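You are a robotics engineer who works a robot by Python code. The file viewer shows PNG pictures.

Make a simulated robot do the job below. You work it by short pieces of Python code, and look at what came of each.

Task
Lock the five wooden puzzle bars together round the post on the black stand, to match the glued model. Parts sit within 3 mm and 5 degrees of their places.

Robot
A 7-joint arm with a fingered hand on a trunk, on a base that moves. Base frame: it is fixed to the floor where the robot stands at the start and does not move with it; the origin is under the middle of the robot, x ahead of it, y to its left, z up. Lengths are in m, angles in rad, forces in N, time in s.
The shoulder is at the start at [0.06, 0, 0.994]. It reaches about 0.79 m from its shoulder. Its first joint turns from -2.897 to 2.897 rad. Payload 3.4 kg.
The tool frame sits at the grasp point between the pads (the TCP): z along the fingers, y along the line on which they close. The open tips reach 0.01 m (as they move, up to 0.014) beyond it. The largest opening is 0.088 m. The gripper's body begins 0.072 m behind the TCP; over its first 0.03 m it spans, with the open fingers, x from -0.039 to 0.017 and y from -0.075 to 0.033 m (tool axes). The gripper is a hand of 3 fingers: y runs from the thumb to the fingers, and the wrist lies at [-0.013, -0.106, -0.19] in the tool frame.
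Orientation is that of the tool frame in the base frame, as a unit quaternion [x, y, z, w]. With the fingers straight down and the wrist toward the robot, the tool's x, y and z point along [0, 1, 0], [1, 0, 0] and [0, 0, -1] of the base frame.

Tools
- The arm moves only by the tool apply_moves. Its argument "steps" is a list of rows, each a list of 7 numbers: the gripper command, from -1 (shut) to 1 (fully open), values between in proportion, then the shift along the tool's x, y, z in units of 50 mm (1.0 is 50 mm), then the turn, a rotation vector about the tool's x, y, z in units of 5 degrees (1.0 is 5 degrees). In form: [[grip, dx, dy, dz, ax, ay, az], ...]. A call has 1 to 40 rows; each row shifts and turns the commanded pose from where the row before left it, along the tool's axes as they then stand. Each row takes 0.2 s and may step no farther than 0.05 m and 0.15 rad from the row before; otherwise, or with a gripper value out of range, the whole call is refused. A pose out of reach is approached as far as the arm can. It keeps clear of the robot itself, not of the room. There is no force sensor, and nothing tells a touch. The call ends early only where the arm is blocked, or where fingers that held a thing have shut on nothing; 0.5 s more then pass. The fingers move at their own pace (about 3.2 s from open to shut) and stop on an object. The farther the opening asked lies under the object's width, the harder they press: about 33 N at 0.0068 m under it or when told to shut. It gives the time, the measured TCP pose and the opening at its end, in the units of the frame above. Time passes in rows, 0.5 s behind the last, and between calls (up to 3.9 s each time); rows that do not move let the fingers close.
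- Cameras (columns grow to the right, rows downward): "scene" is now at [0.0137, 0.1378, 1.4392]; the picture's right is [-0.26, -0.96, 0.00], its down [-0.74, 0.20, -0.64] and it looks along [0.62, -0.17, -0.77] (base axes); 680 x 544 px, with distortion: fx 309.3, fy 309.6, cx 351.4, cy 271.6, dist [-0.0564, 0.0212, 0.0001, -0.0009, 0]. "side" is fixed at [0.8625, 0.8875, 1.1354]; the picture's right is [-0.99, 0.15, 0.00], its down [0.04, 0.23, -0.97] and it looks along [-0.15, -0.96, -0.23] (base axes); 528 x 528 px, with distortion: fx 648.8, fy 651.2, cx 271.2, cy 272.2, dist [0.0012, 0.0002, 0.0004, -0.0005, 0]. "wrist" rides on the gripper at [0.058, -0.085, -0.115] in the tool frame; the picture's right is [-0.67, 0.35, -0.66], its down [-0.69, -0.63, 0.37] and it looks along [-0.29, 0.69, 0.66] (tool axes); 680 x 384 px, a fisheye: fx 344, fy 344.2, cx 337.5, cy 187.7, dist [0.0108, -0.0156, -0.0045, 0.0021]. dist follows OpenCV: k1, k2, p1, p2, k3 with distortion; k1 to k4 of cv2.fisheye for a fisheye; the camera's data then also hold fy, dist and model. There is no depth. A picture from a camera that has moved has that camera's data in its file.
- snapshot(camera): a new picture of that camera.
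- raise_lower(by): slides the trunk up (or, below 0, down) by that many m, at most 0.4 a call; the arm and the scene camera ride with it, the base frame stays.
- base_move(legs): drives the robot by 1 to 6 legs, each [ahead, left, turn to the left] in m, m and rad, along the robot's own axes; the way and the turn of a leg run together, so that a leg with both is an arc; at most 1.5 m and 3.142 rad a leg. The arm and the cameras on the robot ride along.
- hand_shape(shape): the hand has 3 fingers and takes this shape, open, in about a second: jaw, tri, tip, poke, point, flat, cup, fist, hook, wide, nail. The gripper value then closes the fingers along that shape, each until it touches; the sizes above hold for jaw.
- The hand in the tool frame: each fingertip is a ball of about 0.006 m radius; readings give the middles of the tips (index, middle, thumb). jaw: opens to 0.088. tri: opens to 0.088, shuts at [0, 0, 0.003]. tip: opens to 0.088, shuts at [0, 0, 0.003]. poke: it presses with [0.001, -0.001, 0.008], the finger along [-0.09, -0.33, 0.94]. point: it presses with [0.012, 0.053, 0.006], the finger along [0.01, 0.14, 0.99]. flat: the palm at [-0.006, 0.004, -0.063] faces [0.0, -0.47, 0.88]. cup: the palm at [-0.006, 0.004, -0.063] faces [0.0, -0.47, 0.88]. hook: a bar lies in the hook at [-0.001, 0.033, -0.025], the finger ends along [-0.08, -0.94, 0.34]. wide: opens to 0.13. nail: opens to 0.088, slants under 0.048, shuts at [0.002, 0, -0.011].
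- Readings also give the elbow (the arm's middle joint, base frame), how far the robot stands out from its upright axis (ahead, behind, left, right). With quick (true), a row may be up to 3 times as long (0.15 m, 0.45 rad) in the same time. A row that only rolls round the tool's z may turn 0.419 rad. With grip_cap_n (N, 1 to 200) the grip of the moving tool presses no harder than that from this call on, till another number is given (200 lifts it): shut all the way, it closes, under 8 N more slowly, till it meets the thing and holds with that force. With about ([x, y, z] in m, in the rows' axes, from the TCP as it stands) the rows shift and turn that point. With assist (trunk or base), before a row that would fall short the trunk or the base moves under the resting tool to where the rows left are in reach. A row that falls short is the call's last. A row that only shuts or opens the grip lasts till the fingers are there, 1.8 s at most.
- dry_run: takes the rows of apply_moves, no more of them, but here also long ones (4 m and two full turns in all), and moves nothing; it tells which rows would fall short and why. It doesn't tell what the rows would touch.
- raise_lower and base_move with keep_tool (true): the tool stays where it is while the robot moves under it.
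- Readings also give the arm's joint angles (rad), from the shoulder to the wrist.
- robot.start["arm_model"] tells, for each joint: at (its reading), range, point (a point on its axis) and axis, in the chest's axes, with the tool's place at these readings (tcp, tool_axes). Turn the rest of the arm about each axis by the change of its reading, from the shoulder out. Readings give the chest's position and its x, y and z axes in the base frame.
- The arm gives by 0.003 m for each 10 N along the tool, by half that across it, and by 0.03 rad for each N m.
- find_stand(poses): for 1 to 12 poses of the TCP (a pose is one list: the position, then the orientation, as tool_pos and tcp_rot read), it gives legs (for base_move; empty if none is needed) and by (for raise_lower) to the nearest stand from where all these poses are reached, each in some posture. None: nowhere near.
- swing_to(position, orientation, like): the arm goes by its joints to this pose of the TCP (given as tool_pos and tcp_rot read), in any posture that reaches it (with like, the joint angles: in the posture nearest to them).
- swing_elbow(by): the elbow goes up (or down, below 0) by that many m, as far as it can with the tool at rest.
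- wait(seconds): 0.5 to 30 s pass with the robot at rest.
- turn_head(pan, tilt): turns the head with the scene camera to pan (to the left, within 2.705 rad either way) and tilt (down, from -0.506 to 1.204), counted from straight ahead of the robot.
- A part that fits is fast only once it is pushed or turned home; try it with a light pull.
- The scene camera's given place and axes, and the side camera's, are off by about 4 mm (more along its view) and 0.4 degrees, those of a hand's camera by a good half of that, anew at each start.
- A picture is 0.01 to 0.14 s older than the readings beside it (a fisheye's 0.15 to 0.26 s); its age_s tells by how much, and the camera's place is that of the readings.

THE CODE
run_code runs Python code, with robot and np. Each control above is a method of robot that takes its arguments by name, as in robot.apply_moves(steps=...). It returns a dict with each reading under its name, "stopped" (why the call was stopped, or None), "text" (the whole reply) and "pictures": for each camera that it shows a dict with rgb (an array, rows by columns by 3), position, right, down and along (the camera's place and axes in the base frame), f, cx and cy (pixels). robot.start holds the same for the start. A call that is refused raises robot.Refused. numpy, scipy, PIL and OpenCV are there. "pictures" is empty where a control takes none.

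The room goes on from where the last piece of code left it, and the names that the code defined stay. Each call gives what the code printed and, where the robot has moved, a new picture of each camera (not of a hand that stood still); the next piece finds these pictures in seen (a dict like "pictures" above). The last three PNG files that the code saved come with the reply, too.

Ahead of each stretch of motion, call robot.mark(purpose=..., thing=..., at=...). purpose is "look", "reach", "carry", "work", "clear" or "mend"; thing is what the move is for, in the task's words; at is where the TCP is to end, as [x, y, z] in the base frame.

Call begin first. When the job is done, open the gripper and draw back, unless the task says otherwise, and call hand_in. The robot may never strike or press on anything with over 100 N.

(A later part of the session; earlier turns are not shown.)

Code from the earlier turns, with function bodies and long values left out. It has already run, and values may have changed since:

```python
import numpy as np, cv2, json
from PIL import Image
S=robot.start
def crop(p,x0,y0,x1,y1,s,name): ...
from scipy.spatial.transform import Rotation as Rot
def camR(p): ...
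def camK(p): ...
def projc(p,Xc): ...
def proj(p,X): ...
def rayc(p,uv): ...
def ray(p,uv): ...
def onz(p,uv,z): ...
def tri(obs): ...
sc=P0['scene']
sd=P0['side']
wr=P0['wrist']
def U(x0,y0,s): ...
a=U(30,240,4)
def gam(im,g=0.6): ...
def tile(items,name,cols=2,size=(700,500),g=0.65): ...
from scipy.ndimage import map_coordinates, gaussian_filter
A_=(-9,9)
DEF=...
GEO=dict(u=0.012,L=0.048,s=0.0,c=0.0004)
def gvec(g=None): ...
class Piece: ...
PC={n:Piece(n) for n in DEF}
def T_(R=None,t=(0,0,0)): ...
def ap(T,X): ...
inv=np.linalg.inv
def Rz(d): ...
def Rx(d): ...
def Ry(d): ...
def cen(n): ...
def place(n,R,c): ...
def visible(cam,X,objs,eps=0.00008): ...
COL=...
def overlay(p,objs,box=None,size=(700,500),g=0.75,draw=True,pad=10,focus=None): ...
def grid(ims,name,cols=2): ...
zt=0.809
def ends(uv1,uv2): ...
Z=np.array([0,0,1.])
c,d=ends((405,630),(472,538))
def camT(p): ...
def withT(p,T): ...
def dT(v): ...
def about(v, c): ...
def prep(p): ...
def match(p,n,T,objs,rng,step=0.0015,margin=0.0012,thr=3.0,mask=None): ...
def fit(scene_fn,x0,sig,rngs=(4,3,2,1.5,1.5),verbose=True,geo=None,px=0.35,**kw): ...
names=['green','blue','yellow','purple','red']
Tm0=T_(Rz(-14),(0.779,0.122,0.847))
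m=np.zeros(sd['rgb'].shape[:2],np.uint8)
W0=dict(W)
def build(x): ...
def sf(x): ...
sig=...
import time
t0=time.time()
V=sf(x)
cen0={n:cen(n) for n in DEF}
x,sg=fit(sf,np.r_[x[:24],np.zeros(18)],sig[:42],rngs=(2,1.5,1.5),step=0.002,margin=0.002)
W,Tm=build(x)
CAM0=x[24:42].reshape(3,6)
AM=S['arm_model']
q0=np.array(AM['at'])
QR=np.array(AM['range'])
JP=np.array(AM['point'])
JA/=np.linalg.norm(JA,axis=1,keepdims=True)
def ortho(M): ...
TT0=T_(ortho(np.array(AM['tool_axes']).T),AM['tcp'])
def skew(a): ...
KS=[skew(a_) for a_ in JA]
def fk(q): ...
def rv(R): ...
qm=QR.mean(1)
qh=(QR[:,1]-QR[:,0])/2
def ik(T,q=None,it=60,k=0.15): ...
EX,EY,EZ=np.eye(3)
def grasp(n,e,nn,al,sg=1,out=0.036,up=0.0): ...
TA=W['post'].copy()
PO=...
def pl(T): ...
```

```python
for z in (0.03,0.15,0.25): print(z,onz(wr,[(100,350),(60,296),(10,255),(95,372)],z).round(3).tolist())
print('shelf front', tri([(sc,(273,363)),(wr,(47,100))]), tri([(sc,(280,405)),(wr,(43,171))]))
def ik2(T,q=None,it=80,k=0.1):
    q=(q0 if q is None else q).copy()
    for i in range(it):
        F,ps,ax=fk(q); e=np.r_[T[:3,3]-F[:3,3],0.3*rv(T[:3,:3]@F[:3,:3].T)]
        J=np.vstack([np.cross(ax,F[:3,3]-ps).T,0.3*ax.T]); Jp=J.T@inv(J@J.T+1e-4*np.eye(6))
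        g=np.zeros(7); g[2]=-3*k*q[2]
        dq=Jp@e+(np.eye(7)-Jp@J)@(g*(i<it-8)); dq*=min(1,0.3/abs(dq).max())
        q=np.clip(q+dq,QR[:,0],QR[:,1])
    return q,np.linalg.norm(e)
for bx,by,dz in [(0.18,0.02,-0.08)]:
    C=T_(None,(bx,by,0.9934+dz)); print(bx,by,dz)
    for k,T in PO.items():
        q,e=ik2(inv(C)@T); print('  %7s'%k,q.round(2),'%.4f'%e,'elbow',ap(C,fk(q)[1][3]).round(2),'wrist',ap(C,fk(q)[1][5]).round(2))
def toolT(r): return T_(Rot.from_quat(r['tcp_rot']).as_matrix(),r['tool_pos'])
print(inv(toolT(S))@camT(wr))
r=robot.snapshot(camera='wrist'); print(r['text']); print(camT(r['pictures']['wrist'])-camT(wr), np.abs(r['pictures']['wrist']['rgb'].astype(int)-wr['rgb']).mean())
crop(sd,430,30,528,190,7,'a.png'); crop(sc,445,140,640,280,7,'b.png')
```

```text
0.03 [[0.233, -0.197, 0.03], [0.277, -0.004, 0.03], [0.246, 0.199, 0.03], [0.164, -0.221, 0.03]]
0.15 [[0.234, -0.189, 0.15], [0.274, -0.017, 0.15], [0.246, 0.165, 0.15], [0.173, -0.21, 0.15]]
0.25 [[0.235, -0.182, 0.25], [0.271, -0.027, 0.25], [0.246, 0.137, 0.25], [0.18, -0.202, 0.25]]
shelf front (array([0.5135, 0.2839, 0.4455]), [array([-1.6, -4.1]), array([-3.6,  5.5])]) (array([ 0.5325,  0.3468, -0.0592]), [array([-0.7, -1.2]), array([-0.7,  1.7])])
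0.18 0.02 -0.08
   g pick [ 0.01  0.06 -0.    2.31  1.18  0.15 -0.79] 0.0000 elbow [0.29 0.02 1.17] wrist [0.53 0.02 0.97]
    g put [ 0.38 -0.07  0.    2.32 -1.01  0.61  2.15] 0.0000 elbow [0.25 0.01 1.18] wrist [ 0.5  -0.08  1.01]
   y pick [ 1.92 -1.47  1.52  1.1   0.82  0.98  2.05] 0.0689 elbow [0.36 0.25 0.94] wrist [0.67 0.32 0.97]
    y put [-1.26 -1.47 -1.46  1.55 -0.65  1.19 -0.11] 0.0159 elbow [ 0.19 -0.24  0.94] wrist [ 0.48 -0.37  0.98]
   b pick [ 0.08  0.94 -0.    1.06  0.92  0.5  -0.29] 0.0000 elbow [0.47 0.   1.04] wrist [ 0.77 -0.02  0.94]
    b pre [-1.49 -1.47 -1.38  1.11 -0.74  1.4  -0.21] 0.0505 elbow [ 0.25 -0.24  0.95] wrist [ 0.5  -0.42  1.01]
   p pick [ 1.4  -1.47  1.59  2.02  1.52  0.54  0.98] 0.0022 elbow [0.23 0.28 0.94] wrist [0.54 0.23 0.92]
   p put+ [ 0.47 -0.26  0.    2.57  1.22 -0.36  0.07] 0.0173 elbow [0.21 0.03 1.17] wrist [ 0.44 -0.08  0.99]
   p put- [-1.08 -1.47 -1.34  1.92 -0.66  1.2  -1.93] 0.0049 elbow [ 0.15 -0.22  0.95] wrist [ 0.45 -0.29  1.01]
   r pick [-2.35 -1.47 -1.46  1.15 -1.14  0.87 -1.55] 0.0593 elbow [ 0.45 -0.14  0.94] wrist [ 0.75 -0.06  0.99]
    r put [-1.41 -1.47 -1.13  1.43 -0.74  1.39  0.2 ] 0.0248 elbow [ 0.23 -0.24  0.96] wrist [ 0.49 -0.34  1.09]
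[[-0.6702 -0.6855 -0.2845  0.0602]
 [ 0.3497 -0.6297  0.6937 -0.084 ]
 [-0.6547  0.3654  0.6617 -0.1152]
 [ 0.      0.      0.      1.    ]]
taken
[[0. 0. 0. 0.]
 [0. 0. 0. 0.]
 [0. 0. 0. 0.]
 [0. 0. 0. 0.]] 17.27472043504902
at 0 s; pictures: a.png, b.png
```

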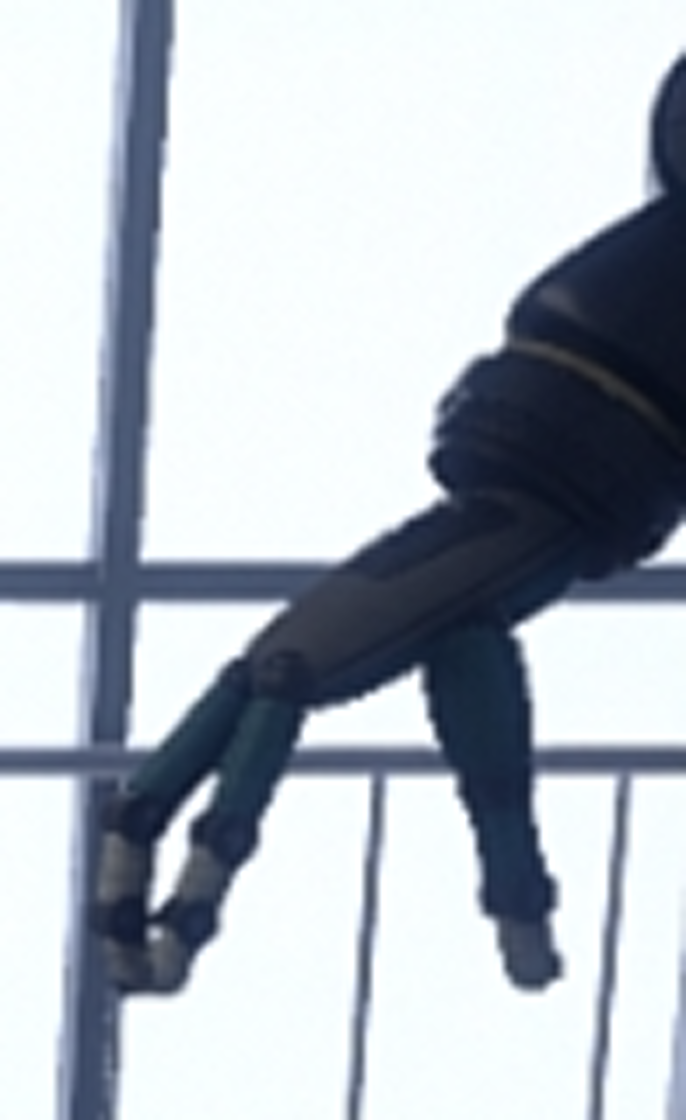

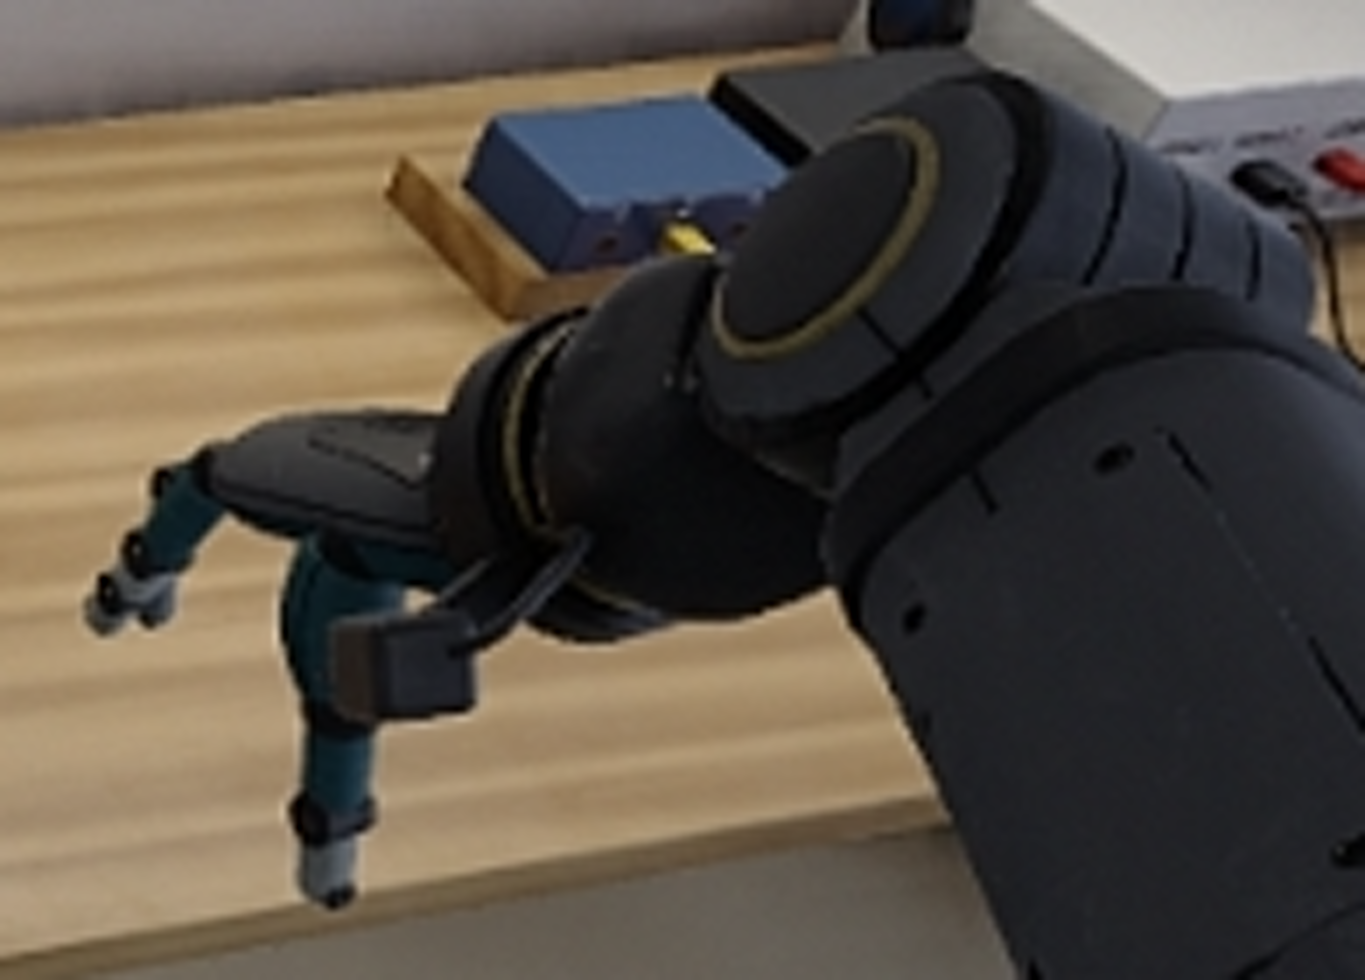

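```python
LOG=[]
def note(r):
    global last
    last=r; LOG.append(r)
    print('t',r['t'],'pos',r['tool_pos'],'gap',r['finger_gap'],'q',r['joint angles'],'stopped',r['stopped'])
    return r
robot.mark(purpose='reach',thing='green puzzle bar',at=[0.50,-0.16,0.98])
r=note(robot.base_move(legs=[[0.17,0.02,0.0]])); print(r['text'])
r=note(robot.raise_lower(by=-0.07)); print(r['text'])
```

```text
t 1.6 pos [0.4985, -0.1614, 1.0517] gap 0.0878 q [-0.138, -0.532, -0.726, 2.061, 0.012, 0.942, -0.616] stopped None
t: 1.6
tool_pos: [0.4985, -0.1614, 1.0517]
tcp_rot: [0.706, 0.708, 0.001, 0.001]
finger_gap: 0.0878
shape: jaw
fingertips: [[0.0053, 0.0486, 0.0021], [-0.0086, 0.0503, 0.0025], [-0.0005, -0.0498, 0.0004]]
joint angles: [-0.138, -0.532, -0.726, 2.061, 0.012, 0.942, -0.616]
elbow: [0.1238, -0.0187, 1.2313]
trunk travel left (down, up): [-0.467, 0.123]
robot x, y, heading: [0.1708, 0.0209, 0.002]
stands out: [0.393, 0.264, 0.252, 0.252]
chest position: [0.1685, 0.0202, 0.9948]
chest axes: [[1.0, 0.0014, 0.0014], [-0.0014, 1.0, -0.0001], [-0.0014, 0.0001, 1.0]]
head pan, tilt: [-0.267, 0.874]
t 2.9 pos [0.4995, -0.1604, 0.9827] gap 0.0878 q [-0.14, -0.532, -0.724, 2.058, 0.01, 0.946, -0.614] stopped None
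t: 2.9
tool_pos: [0.4995, -0.1604, 0.9827]
tcp_rot: [0.706, 0.708, 0.001, 0.001]
finger_gap: 0.0878
shape: jaw
fingertips: [[0.0053, 0.0486, 0.0021], [-0.0086, 0.0503, 0.0025], [-0.0005, -0.0498, 0.0004]]
joint angles: [-0.14, -0.532, -0.724, 2.058, 0.01, 0.946, -0.614]
elbow: [0.1224, -0.0211, 1.1618]
trunk travel left (down, up): [-0.397, 0.193]
robot x, y, heading: [0.1707, 0.0209, 0.002]
stands out: [0.394, 0.264, 0.252, 0.252]
chest position: [0.1691, 0.02, 0.9231]
chest axes: [[1.0, 0.0014, 0.0009], [-0.0014, 1.0, -0.0003], [-0.0009, 0.0002, 1.0]]
head pan, tilt: [-0.267, 0.874]
at 3 s; pictures: scene, wrist, side
```

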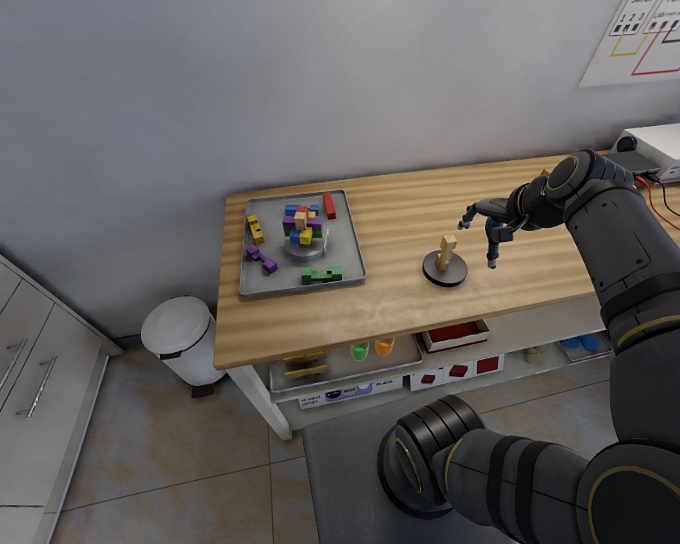

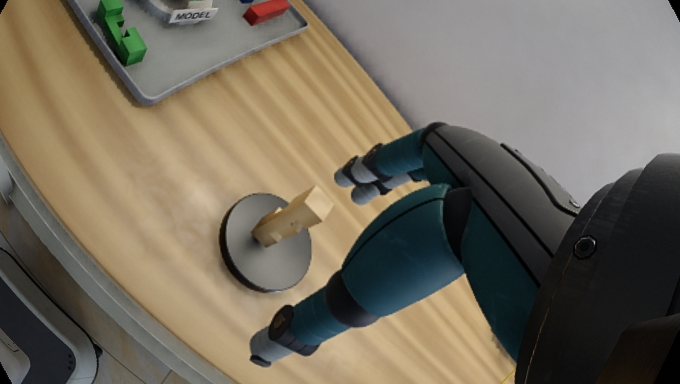

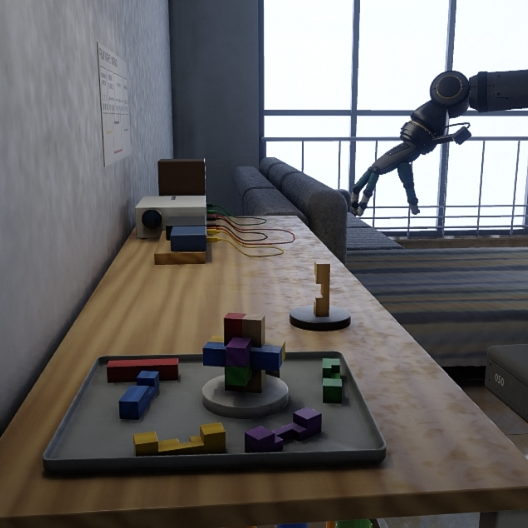

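```python
def snap(cam,n=1):
    ps=[robot.snapshot(camera=cam)['pictures'][cam] for i in range(n)]
    p=dict(ps[0]); p['rgb']=np.round(np.mean([q['rgb'] for q in ps],0)).astype(np.uint8); prep(p); snap.ps=ps
    if cam=='side': p['mask']=sd['mask']
    return p
w1=snap('wrist',3); print([q['rgb'].mean((0,1)) for q in snap.ps],[np.abs(q['rgb'].astype(int)-w1['rgb']).mean() for q in snap.ps]); s1=snap('scene',3); d1=snap('side',3)
print(inv(toolT(last))@camT(w1))
PICS=[('scene',sc),('side',d1),('wrist',wr),('scene',s1),('wrist',w1)]
CI={'scene':0,'side':1,'wrist':2}
W0=dict(W); Tm0=Tm.copy()
def sfB(x):
    Wn,Tm=build(x); o=[(n,Wn[n]) for n in Wn]+[(n,Tm) for n in DEF]
    return [(withT(p,camT(p)@dT(x[46+6*k:52+6*k])@dT(x[24+6*CI[c]:30+6*CI[c]])),o) for k,(c,p) in enumerate(PICS)]
def sigB(g=(1e-7,.002,.001,.001)):
    return np.r_[[.01,.01,.1]*5,.01,[.01,.01,.01,.2]*2,[.002,.002,.004,.005,.005,.005]*2,[.0012,.0012,.002,.003,.003,.003],g,np.concatenate([[1e-6]*6 if c=='side' else [.0007]*3+[.0015]*3 for c,p in PICS])]
sig=sigB(); x,sg=fit(sfB,np.zeros(len(sig)),sig,geo=slice(42,46),rngs=(4,3,2,1.5,1.5),step=0.002,margin=0.002)
print(GEO); print(x[24:42].reshape(-1,6)); print(x[46:].reshape(-1,6))
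W,Tm=build(x)
def yaw(T,a=0): return np.degrees(np.arctan2(T[1,a],T[0,a]))
for n in W: print(n,ap(W[n],cen(n)))
print(yaw(W['post']))
V=sfB(x); p,o=V[4]
grid([overlay(p,o,box=(235,170,350,265),size=(750,620),g=1),overlay(p,o,box=(235,170,350,265),size=(750,620),draw=False,g=1),overlay(p,o,box=(80,0,170,75),size=(750,620)),overlay(V[3][0],o,box=(240,185,350,290),size=(750,620))],'a.png',2)
im=cv2.resize(w1['rgb'],None,fx=2,fy=2,interpolation=cv2.INTER_CUBIC)
for f in last['fingertips']:
    X=ap(toolT(last),f); u,v=proj(p,X)[0]; cv2.circle(im,(int(2*u+.5),int(2*v+.5)),int(2*344*0.006/np.linalg.norm(X-p['position'])),(255,0,0),1)
Image.fromarray(im).save('b.png')
```

```text
[array([121.1881, 112.8966,  97.9022]), array([116.9764, 108.9465,  94.4203]), array([123.7254, 115.2785,  99.9974])] [np.float64(0.6809359681372549), np.float64(3.375146803513072), np.float64(2.866079452614379)]
[[-0.6691 -0.6858 -0.2863  0.0593]
 [ 0.3487 -0.6299  0.6939 -0.0848]
 [-0.6562  0.3645  0.6607 -0.1152]
 [ 0.      0.      0.      1.    ]]
fit: 0/green n170 0.18, 0/blue n72 0.22, 0/yellow n218 0.11, 0/purple n188 0.14, 0/red n97 0.13, 0/post n187 0.17, 0/post n116 0.23, 0/green n50 0.21, 0/blue n69 0.13, 0/yellow n119 0.16, 0/purple n114 0.16, 0/red n76 0.27, 1/green n125 0.13, 1/blue n210 0.16, 1/yellow n135 0.12, 1/purple n201 0.12, 1/red n144 0.13, 1/post n184 0.17, 1/post n143 0.18, 1/green n69 0.33, 1/blue n132 0.15, 1/yellow n80 0.15, 1/purple n96 0.18, 1/red n96 0.17, 2/green n185 0.13, 2/red n131 0.16, 2/post n96 0.15, 3/green n210 0.17, 3/blue n90 0.10, 3/yellow n162 0.09, 3/purple n187 0.13, 3/red n85 0.09, 3/post n223 0.15, 3/post n72 0.12, 3/green n51 0.15, 3/blue n66 0.17, 3/yellow n79 0.11, 3/purple n117 0.17, 3/red n49 0.12, 4/green n221 0.10, 4/red n152 0.18, 4/post n195 0.14
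{'u': np.float64(0.011999999298928862), 'L': np.float64(0.04780275482846245), 's': np.float64(0.0002435551118317623), 'c': np.float64(0.00023272256279461553)}
[[ 0.0002  0.0022  0.001   0.0012 -0.0002  0.0001]
 [-0.0007  0.0017 -0.0056 -0.0003  0.0026  0.0003]
 [ 0.0013 -0.0001 -0.001  -0.0046 -0.0022 -0.0017]]
[[ 0.0002  0.0003 -0.0001 -0.0001 -0.0002  0.0003]
 [-0.      0.     -0.     -0.      0.      0.    ]
 [ 0.0002  0.0008 -0.0002 -0.001  -0.0002 -0.0009]
 [-0.0001 -0.      0.0001  0.0003  0.0002 -0.0003]
 [ 0.0002 -0.0008  0.0001 -0.0001 -0.0004  0.0005]]
green [0.6582 0.1036 0.7944]
blue [0.9093 0.1109 0.7944]
yellow [0.8621 0.247  0.7944]
purple [0.7467 0.24   0.7944]
red [0.908  0.0313 0.7944]
post [ 0.6048 -0.1835  0.8424]
-93.03938851257733
at 3 s; pictures: a.png, b.png
```

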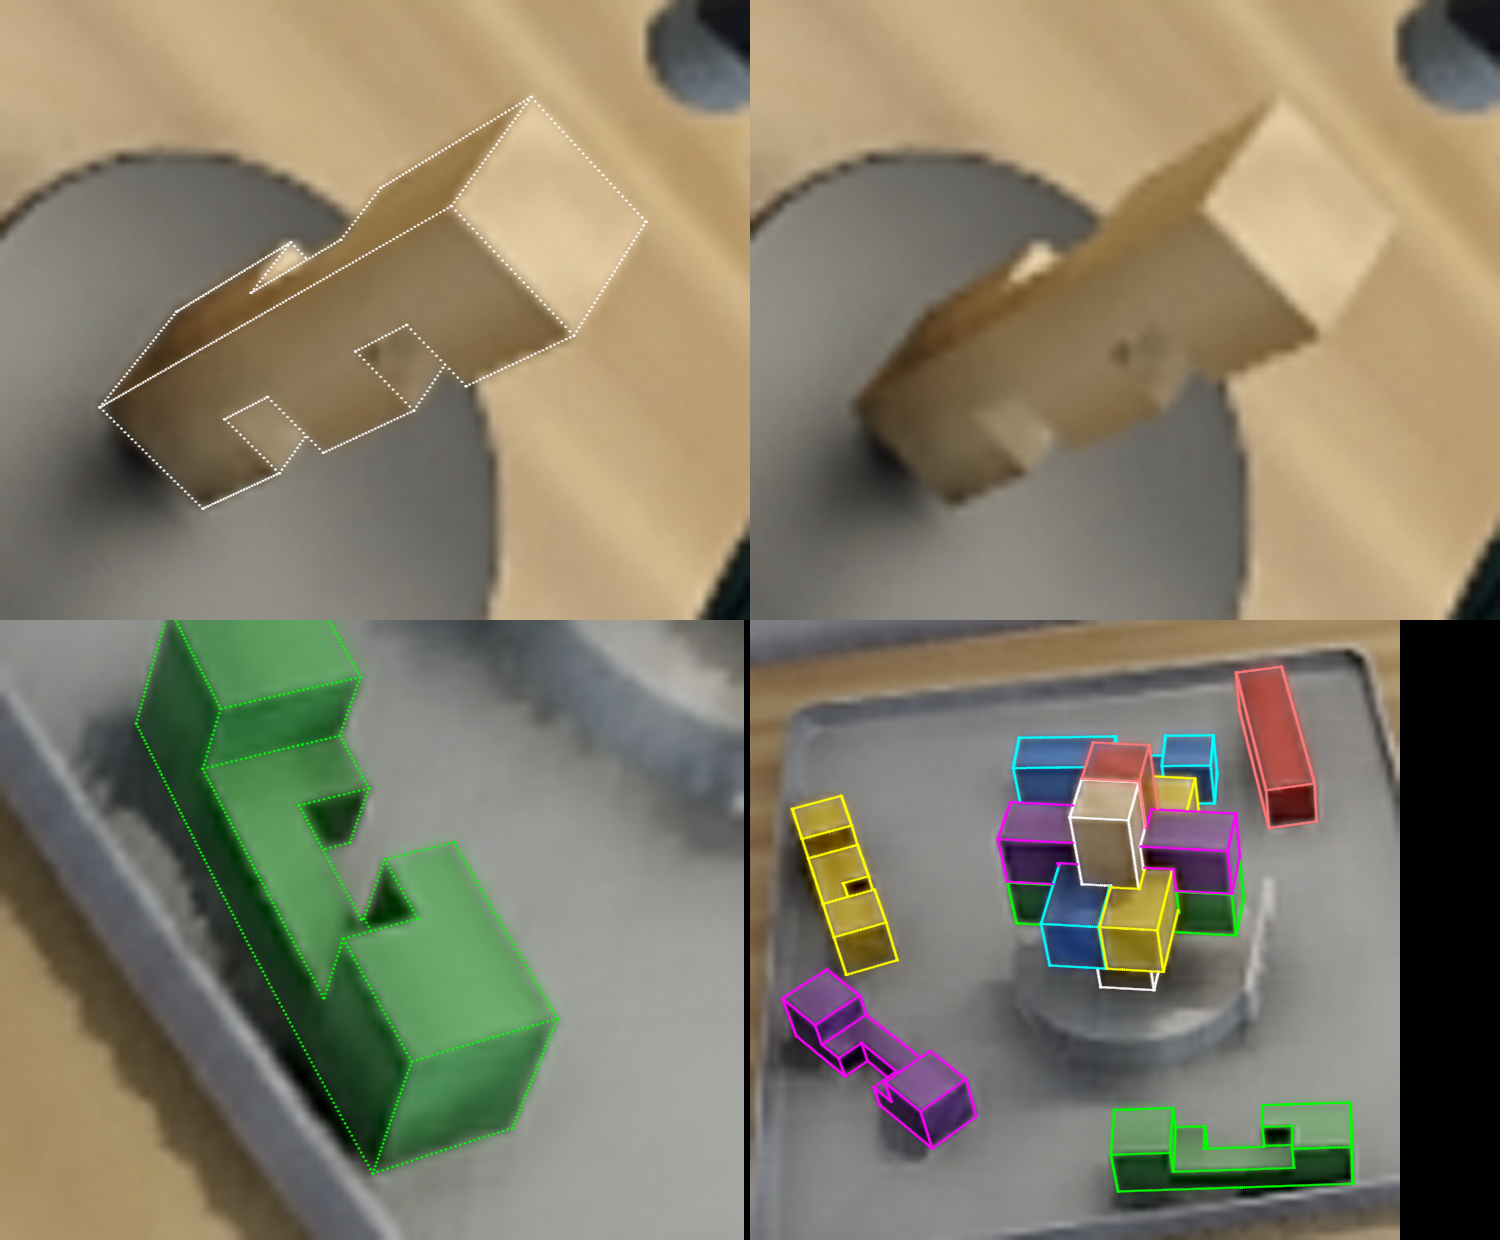

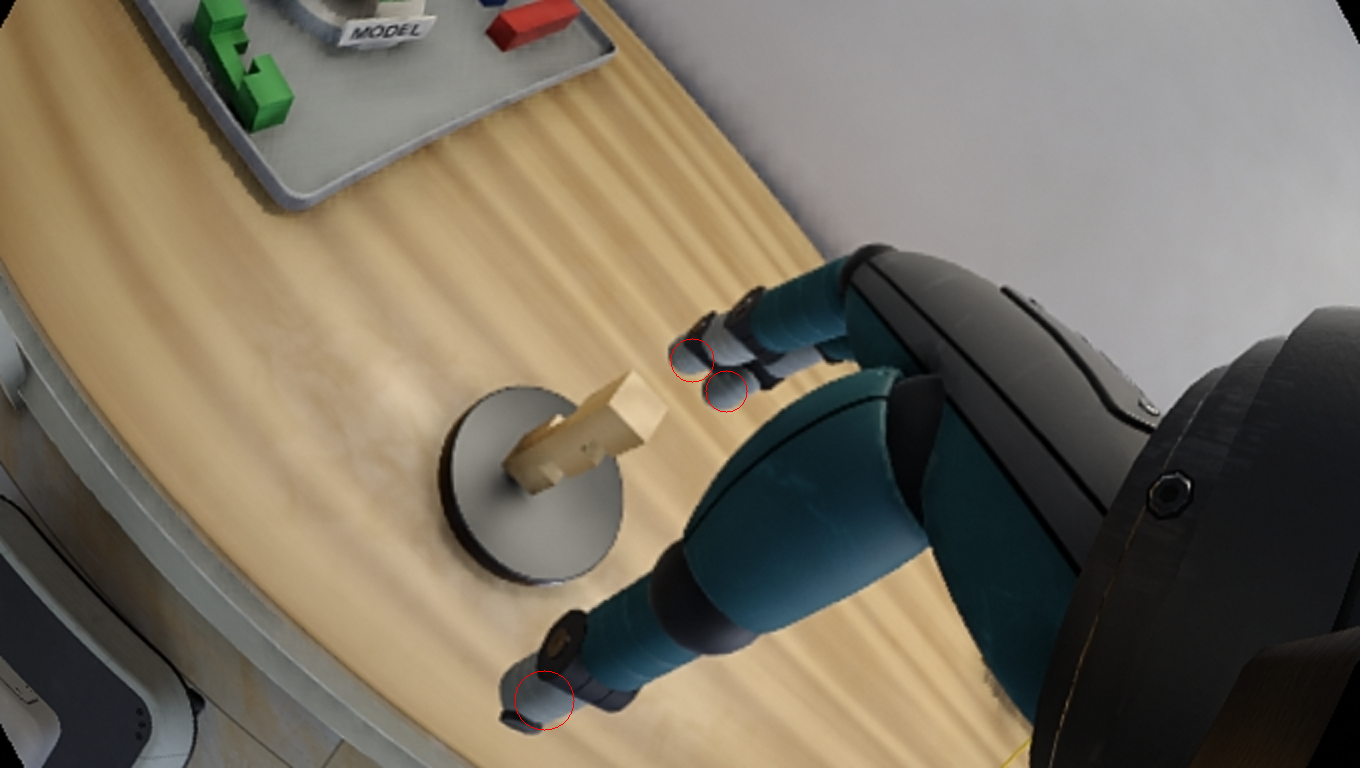

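```python
CORR={c:dT(x[24+6*i:30+6*i]) for c,i in CI.items()}
def drawpts(p,box,sets,size=(750,600),g=0.8):
    x0,y0,x1,y1=box; c=gam(p['rgb'][y0:y1,x0:x1],g); s=min(size[0]/c.shape[1],size[1]/c.shape[0]); c=cv2.resize(c,None,fx=s,fy=s,interpolation=cv2.INTER_CUBIC)
    for X,col in sets:
        for u,v in proj(p,X):
            if abs(u)<3000 and abs(v)<3000: cv2.circle(c,(int(round(((u-x0+.5)*s-.5)*8)),int(round(((v-y0+.5)*s-.5)*8))),8,col,-1,cv2.LINE_AA,3)
    o=np.zeros((size[1],size[0],3),np.uint8); o[:c.shape[0],:c.shape[1]]=c[:size[1],:size[0]]; return o
def rect(cx,cy,a_,hx,hy,z,n=120):
    t=np.linspace(-1,1,n); o=np.ones(n); P=np.vstack([np.c_[t*hx,o*hy],np.c_[t*hx,-o*hy],np.c_[o*hx,t*hy],np.c_[-o*hx,t*hy]])
    return np.c_[P,np.zeros(len(P))]@Rz(a_).T+[cx,cy,z]
sets=[(rect(0.810,0.133,-5.2,0.176,0.146,0.798),(255,0,0))]
grid([drawpts(V[4][0],(60,0,210,120),sets),drawpts(V[1][0],(290,340,440,470),sets),drawpts(V[3][0],(285,240,375,305),sets),drawpts(V[2][0],(135,0,235,80),sets)],'a.png')
```

```text
at 3 s; pictures: a.png
```

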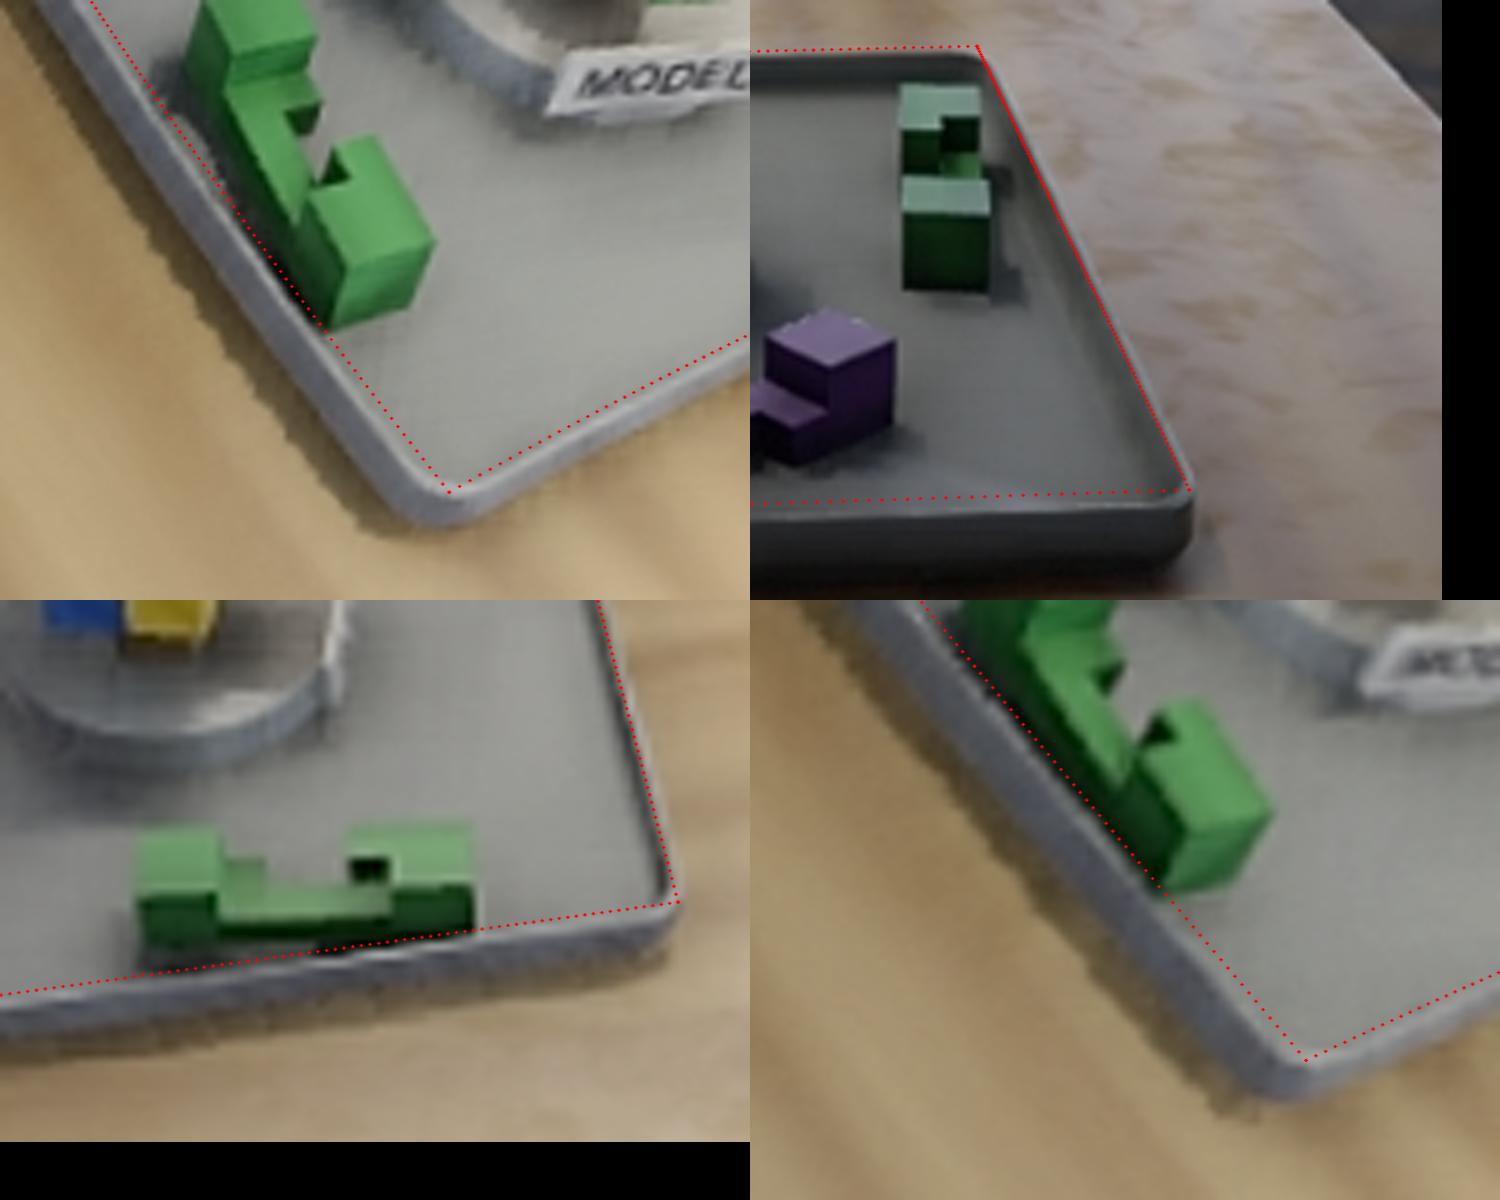

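```python
from scipy.spatial.transform import Slerp
def gv(o): return float(np.clip(o/0.044-1,-1,1))
TC_nom=T_(ortho(np.array([[-0.6696,-0.6857,-0.2854],[0.3492,-0.6298,0.6938],[-0.6555,0.365,0.6612]])),(0.058,-0.085,-0.115))
def avgT(Ts,w=None): return T_(Rot.from_matrix([T[:3,:3] for T in Ts]).mean(w).as_matrix(),np.average([T[:3,3] for T in Ts],0,w))
CMD=avgT([toolT(last),camT(w1)@inv(TC_nom)]); GRIP=1.0
def path(T0,wps,v=0.04,w=0.13,blend=0.025,ease=True):
    """poses along a corner-rounded way through the waypoints"""
    Ts=[T0]+list(wps); D=[T0]; s=[0.]
    for A,B in zip(Ts[:-1],Ts[1:]):
        r_=rv(A[:3,:3].T@B[:3,:3]); c=max(np.linalg.norm(B[:3,3]-A[:3,3])/v,np.linalg.norm(r_)/w,1e-6); n=max(1,int(round(c*20)))
        for t in np.arange(1,n+1)/n: D.append(T_(A[:3,:3]@Rot.from_rotvec(r_*t).as_matrix(),A[:3,3]+t*(B[:3,3]-A[:3,3]))); s.append(s[-1]+c/n)
    s=np.array(s); tot=s[-1]; P=np.array([T[:3,3] for T in D]); Q=Rot.from_matrix([T[:3,:3] for T in D]).as_quat()
    for i in range(1,len(Q)):
        if Q[i]@Q[i-1]<0: Q[i]*=-1
    X=np.c_[P,Q]
    if len(Ts)>2:
        k=int(blend/v*20); X=np.array([X[i-min(k,i,len(X)-1-i):i+min(k,i,len(X)-1-i)+1].mean(0) for i in range(len(X))])
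    if ease and tot>1.5:
        n=int(np.ceil(tot+1)); st=np.ones(n); st[0]=st[-1]=0.5
    else: st=np.ones(int(np.ceil(tot-1e-9)))
    ts=np.cumsum(st)/st.sum()*tot; Y=np.stack([np.interp(ts,s,X[:,j]) for j in range(7)],1)
    return [T_(Rot.from_quat(y[3:]).as_matrix(),y[:3]) for y in Y]
def torows(T0,Ts,g):
    rows=[]; g=np.broadcast_to(g,len(Ts))
    for T,gi in zip(Ts,g):
        D=inv(T0)@T; rows.append([float(gi)]+[float(v) for v in np.r_[D[:3,3]/0.05,np.degrees(rv(D[:3,:3]))/5]]); T0=T
    return rows
def diffT(A,B): return (A[:3,3]-B[:3,3])*1000,np.degrees(rv(A[:3,:3]@B[:3,:3].T))
def run(Ts,g=None,dry=False,**kw):
    global CMD,GRIP
    g=GRIP if g is None else g; rows=torows(CMD,Ts,g)
    if dry: print(len(rows),'rows:',robot.dry_run(steps=rows)['text']); return
    for i in range(0,len(rows),40):
        r=note(robot.apply_moves(steps=rows[i:i+40],**kw))
        if r['stopped']: break
    GRIP=rows[-1][0]; CMD=Ts[-1].copy(); d=diffT(toolT(r),CMD); print('  rows',len(rows),'read-cmd',d[0].round(1),d[1].round(2))
    if r['stopped'] or np.linalg.norm(d[0])>6: print(r['text']); CMD=toolT(r); raise RuntimeError('stopped')
    return r
def go(wps,g=None,dry=False,v=0.04,w=0.13,blend=0.025,**kw):
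    if isinstance(wps,np.ndarray): wps=[wps]
    return run(path(CMD,wps,v,w,blend),g,dry,**kw)
def sh(T,d): return T_(None,d)@T
G=grasp('green',-EY,EZ,8,out=0.034,up=0.0062)
Tg=W['green']@G; pre=sh(Tg,(0,0,0.03))
go([sh(pre,(-0.01,-0.01,0.03)),pre],gv(0.034),dry=True)
robot.mark(purpose='reach',thing='green puzzle bar',at=Tg[:3,3].tolist())
r=go([sh(pre,(-0.01,-0.01,0.03)),pre],gv(0.034)); print(r['text'])
```

```text
10 rows: every row is in reach
fingertips at the last pose, as now bent (base frame): [[0.701, 0.064, 0.831], [0.699, 0.051, 0.828], [0.603, 0.081, 0.832]]
t 6.3 pos [0.6532, 0.0686, 0.8311] gap 0.0324 q [-0.073, 0.047, 0.033, 2.187, -0.351, 0.271, 0.682] stopped None
  rows 10 read-cmd [ 2.3 -2.9 -2.7] [-0.18 -0.06 -0.  ]
t: 6.3
tool_pos: [0.6532, 0.0686, 0.8311]
tcp_rot: [0.78, 0.623, 0.054, -0.042]
finger_gap: 0.0324
shape: jaw
fingertips: [[0.0058, 0.0236, 0.0026], [-0.009, 0.0231, 0.0042], [-0.0006, -0.0242, 0.0025]]
joint angles: [-0.073, 0.047, 0.033, 2.187, -0.351, 0.271, 0.682]
elbow: [0.2773, 0.0231, 1.1831]
joints allow a turn about the tool's z of: [0.0, 0.0]
trunk travel left (down, up): [-0.397, 0.193]
robot x, y, heading: [0.1707, 0.0209, 0.002]
stands out: [0.532, 0.264, 0.252, 0.252]
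chest position: [0.1695, 0.0203, 0.9231]
chest axes: [[1.0, 0.0014, 0.0004], [-0.0014, 1.0, -0.0006], [-0.0004, 0.0006, 1.0]]
head pan, tilt: [-0.267, 0.874]
at 6 s; pictures: scene, wrist, side
```

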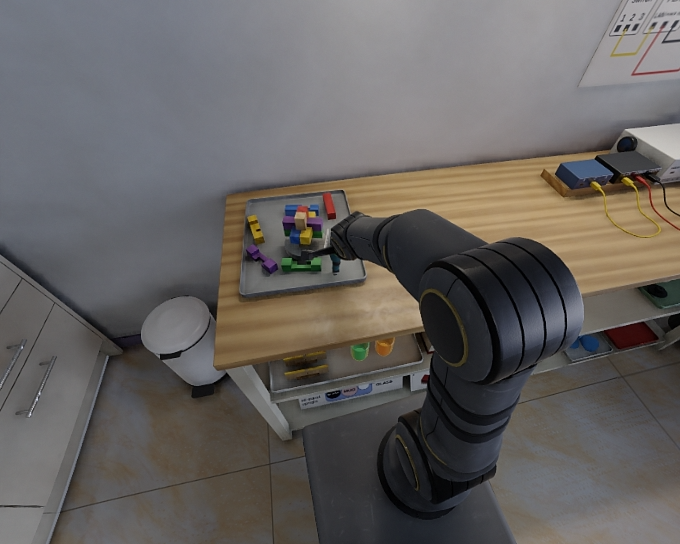

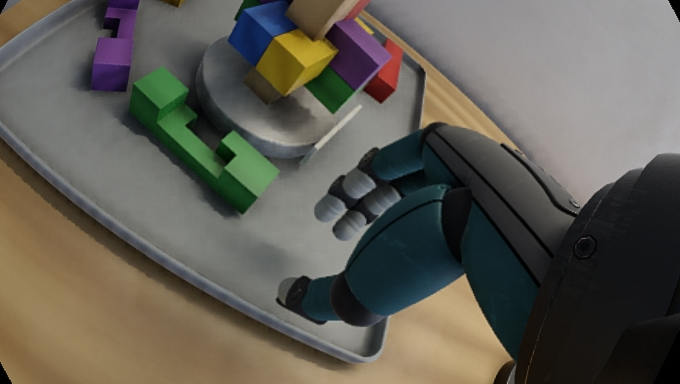

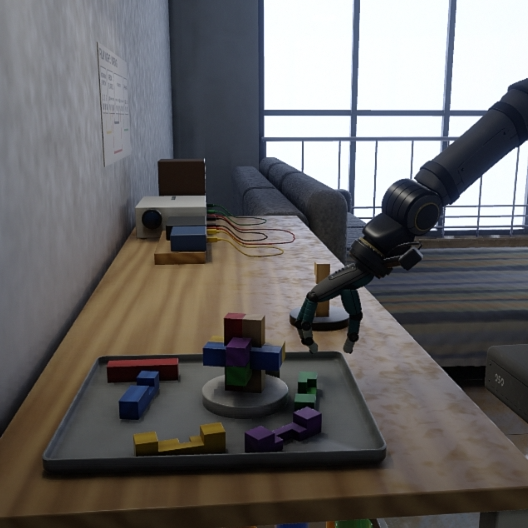

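```python
def cp(cam,n=1):
    p=snap(cam,n); q=withT(p,camT(p)@CORR[cam]); q['raw']=camT(p); q['cam']=cam; return q
w2=cp('wrist',2); s2=cp('scene',2); d2=cp('side',2)
print('cam-derived tool - cmd',diffT(w2['raw']@inv(TC_nom),CMD))
q=onz(w2,[(256,177),(160,90)],0.8062); print(q,np.linalg.norm(q[1]-q[0])); d=(q[1]-q[0])/np.linalg.norm(q[1]-q[0])
Wold=dict(W)
W['green']=place('green',np.stack([np.cross(d,Z),d,Z],1),q.mean(0)-[0,0,0.0118])
def handmask(p,tips=None,grow=0.0):
    tips=np.array(last['fingertips'] if tips is None else tips); m=np.zeros(p['rgb'].shape[:2],np.uint8)
    cv2.fillPoly(m,[np.array([(432,119),(505,140),(578,200),(640,165),(680,148),(680,384),(490,384),(494,365),(510,358),(478,318),(460,280),(385,320),(355,330),(330,305),(328,280),(342,266),(354,238),(385,205),(380,145)])],1)
    Tc=TC_nom@CORR['wrist']; Ti=inv(Tc)
    def cap(A,B,ra,rb):
        for t in np.linspace(0,1,15):
            X=ap(Ti,A+(B-A)*t); u,v=projc(p,X)[0]; cv2.circle(m,(int(u),int(v)),int(344*(ra+(rb-ra)*t+grow)/np.linalg.norm(X))+1,1,-1)
    for f in tips[:2]:
        k=f+[0.001,0.016,-0.028]; cap(f,k,0.008,0.010); cap(k,np.array([f[0],0.018,-0.068]),0.01,0.011)
    f=tips[2]; k=f+[0,-0.013,-0.014]; cap(f,k,0.008,0.0105); cap(k,np.array([-0.002,-0.04,-0.045]),0.0105,0.011)
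    return m>0
w2['mask']=handmask(w2)
def fitflat(pics,names_,extra=(),rngs=(6,4,2.5,1.5,1.5),camsig=(.0007,.0015)):
    Wz={n:W[n].copy() for n in names_}; k=3*len(names_)
    def bl(x): return {n:about(np.r_[x[3*i:3*i+2],0,0,0,x[3*i+2]],ap(Wz[n],cen(n)))@Wz[n] for i,n in enumerate(names_)}
    def f(x):
        o=list(bl(x).items())+list(extra); return [(withT(p,camT(p)@dT(x[k+6*j:k+6*j+6])),o) for j,p in enumerate(pics)]
    sig=np.r_[[.01,.01,.2]*len(names_),([camsig[0]]*3+[camsig[1]]*3)*len(pics)]
    x,sg=fit(f,np.zeros(len(sig)),sig,rngs=rngs); print('cam adj',x[k:].reshape(-1,6)); return bl(x),f(x)
Wn,V2=fitflat([w2,s2,d2],names,[(n,Tm) for n in DEF])
for n in Wn: print(n,ap(Wn[n],cen(n)),(ap(Wn[n],cen(n))-ap(Wold[n],cen(n)))*1000,diffT(Wn[n],Wold[n])[1])
W.update(Wn)
def dim(p):
    q=dict(p); im=p['rgb'].copy()
    if 'mask' in p: im[cv2.morphologyEx(p['mask'].astype(np.uint8),cv2.MORPH_GRADIENT,np.ones((2,2),np.uint8))>0]=(255,0,0)
    q['rgb']=im; return q
grid([overlay(dim(V2[0][0]),V2[0][1],box=(60,0,460,340),size=(1400,1190))],'a.png',1)
crop(d2,270,230,430,430,6,'b.png')
```

```text
cam-derived tool - cmd (array([ 0.8078, -0.4323, -1.3284]), array([-0.0931,  0.0126,  0.2057]))
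[[0.6895 0.1062 0.8062]
 [0.7086 0.1787 0.8062]] 0.07496824685795696
fit: 0/green n345 0.21, 0/yellow n6 0.09, 0/purple n190 0.23, 0/red n171 0.22, 0/post n93 0.27, 0/green n62 0.16, 0/blue n88 0.22, 0/yellow n143 0.16, 0/purple n107 0.27, 0/red n19 0.30, 1/green n224 0.14, 1/blue n130 0.12, 1/yellow n244 0.11, 1/purple n276 0.15, 1/red n121 0.08, 1/post n99 0.14, 1/green n75 0.17, 1/blue n94 0.16, 1/yellow n112 0.13, 1/purple n171 0.18, 1/red n70 0.08, 2/green n131 0.12, 2/blue n306 0.17, 2/yellow n195 0.13, 2/purple n303 0.12, 2/red n201 0.15, 2/post n215 0.17, 2/green n103 0.37, 2/blue n191 0.16, 2/yellow n116 0.18, 2/purple n140 0.17, 2/red n137 0.16
cam adj [[-0.0021 -0.0006  0.0004 -0.0029  0.0031  0.0019]
 [-0.0004 -0.0001 -0.0001  0.      0.0003  0.0009]
 [ 0.      0.0001 -0.0002  0.0001  0.0001  0.0008]]
green [0.7016 0.1458 0.7944] [43.4307 42.1622  0.0241] [ 0.      0.     -2.1866]
blue [0.9094 0.1107 0.7944] [ 0.0824 -0.2072  0.    ] [ 0.      0.     -0.0151]
yellow [0.8623 0.247  0.7944] [ 0.1693 -0.0434  0.    ] [ 0.      0.     -0.1427]
purple [0.7468 0.2401 0.7944] [0.1067 0.0901 0.    ] [ 0.      0.     -0.0956]
red [0.908  0.0308 0.7944] [ 0.0031 -0.4253  0.    ] [ 0.      0.     -0.6192]
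at 6 s; pictures: a.png, b.png
```

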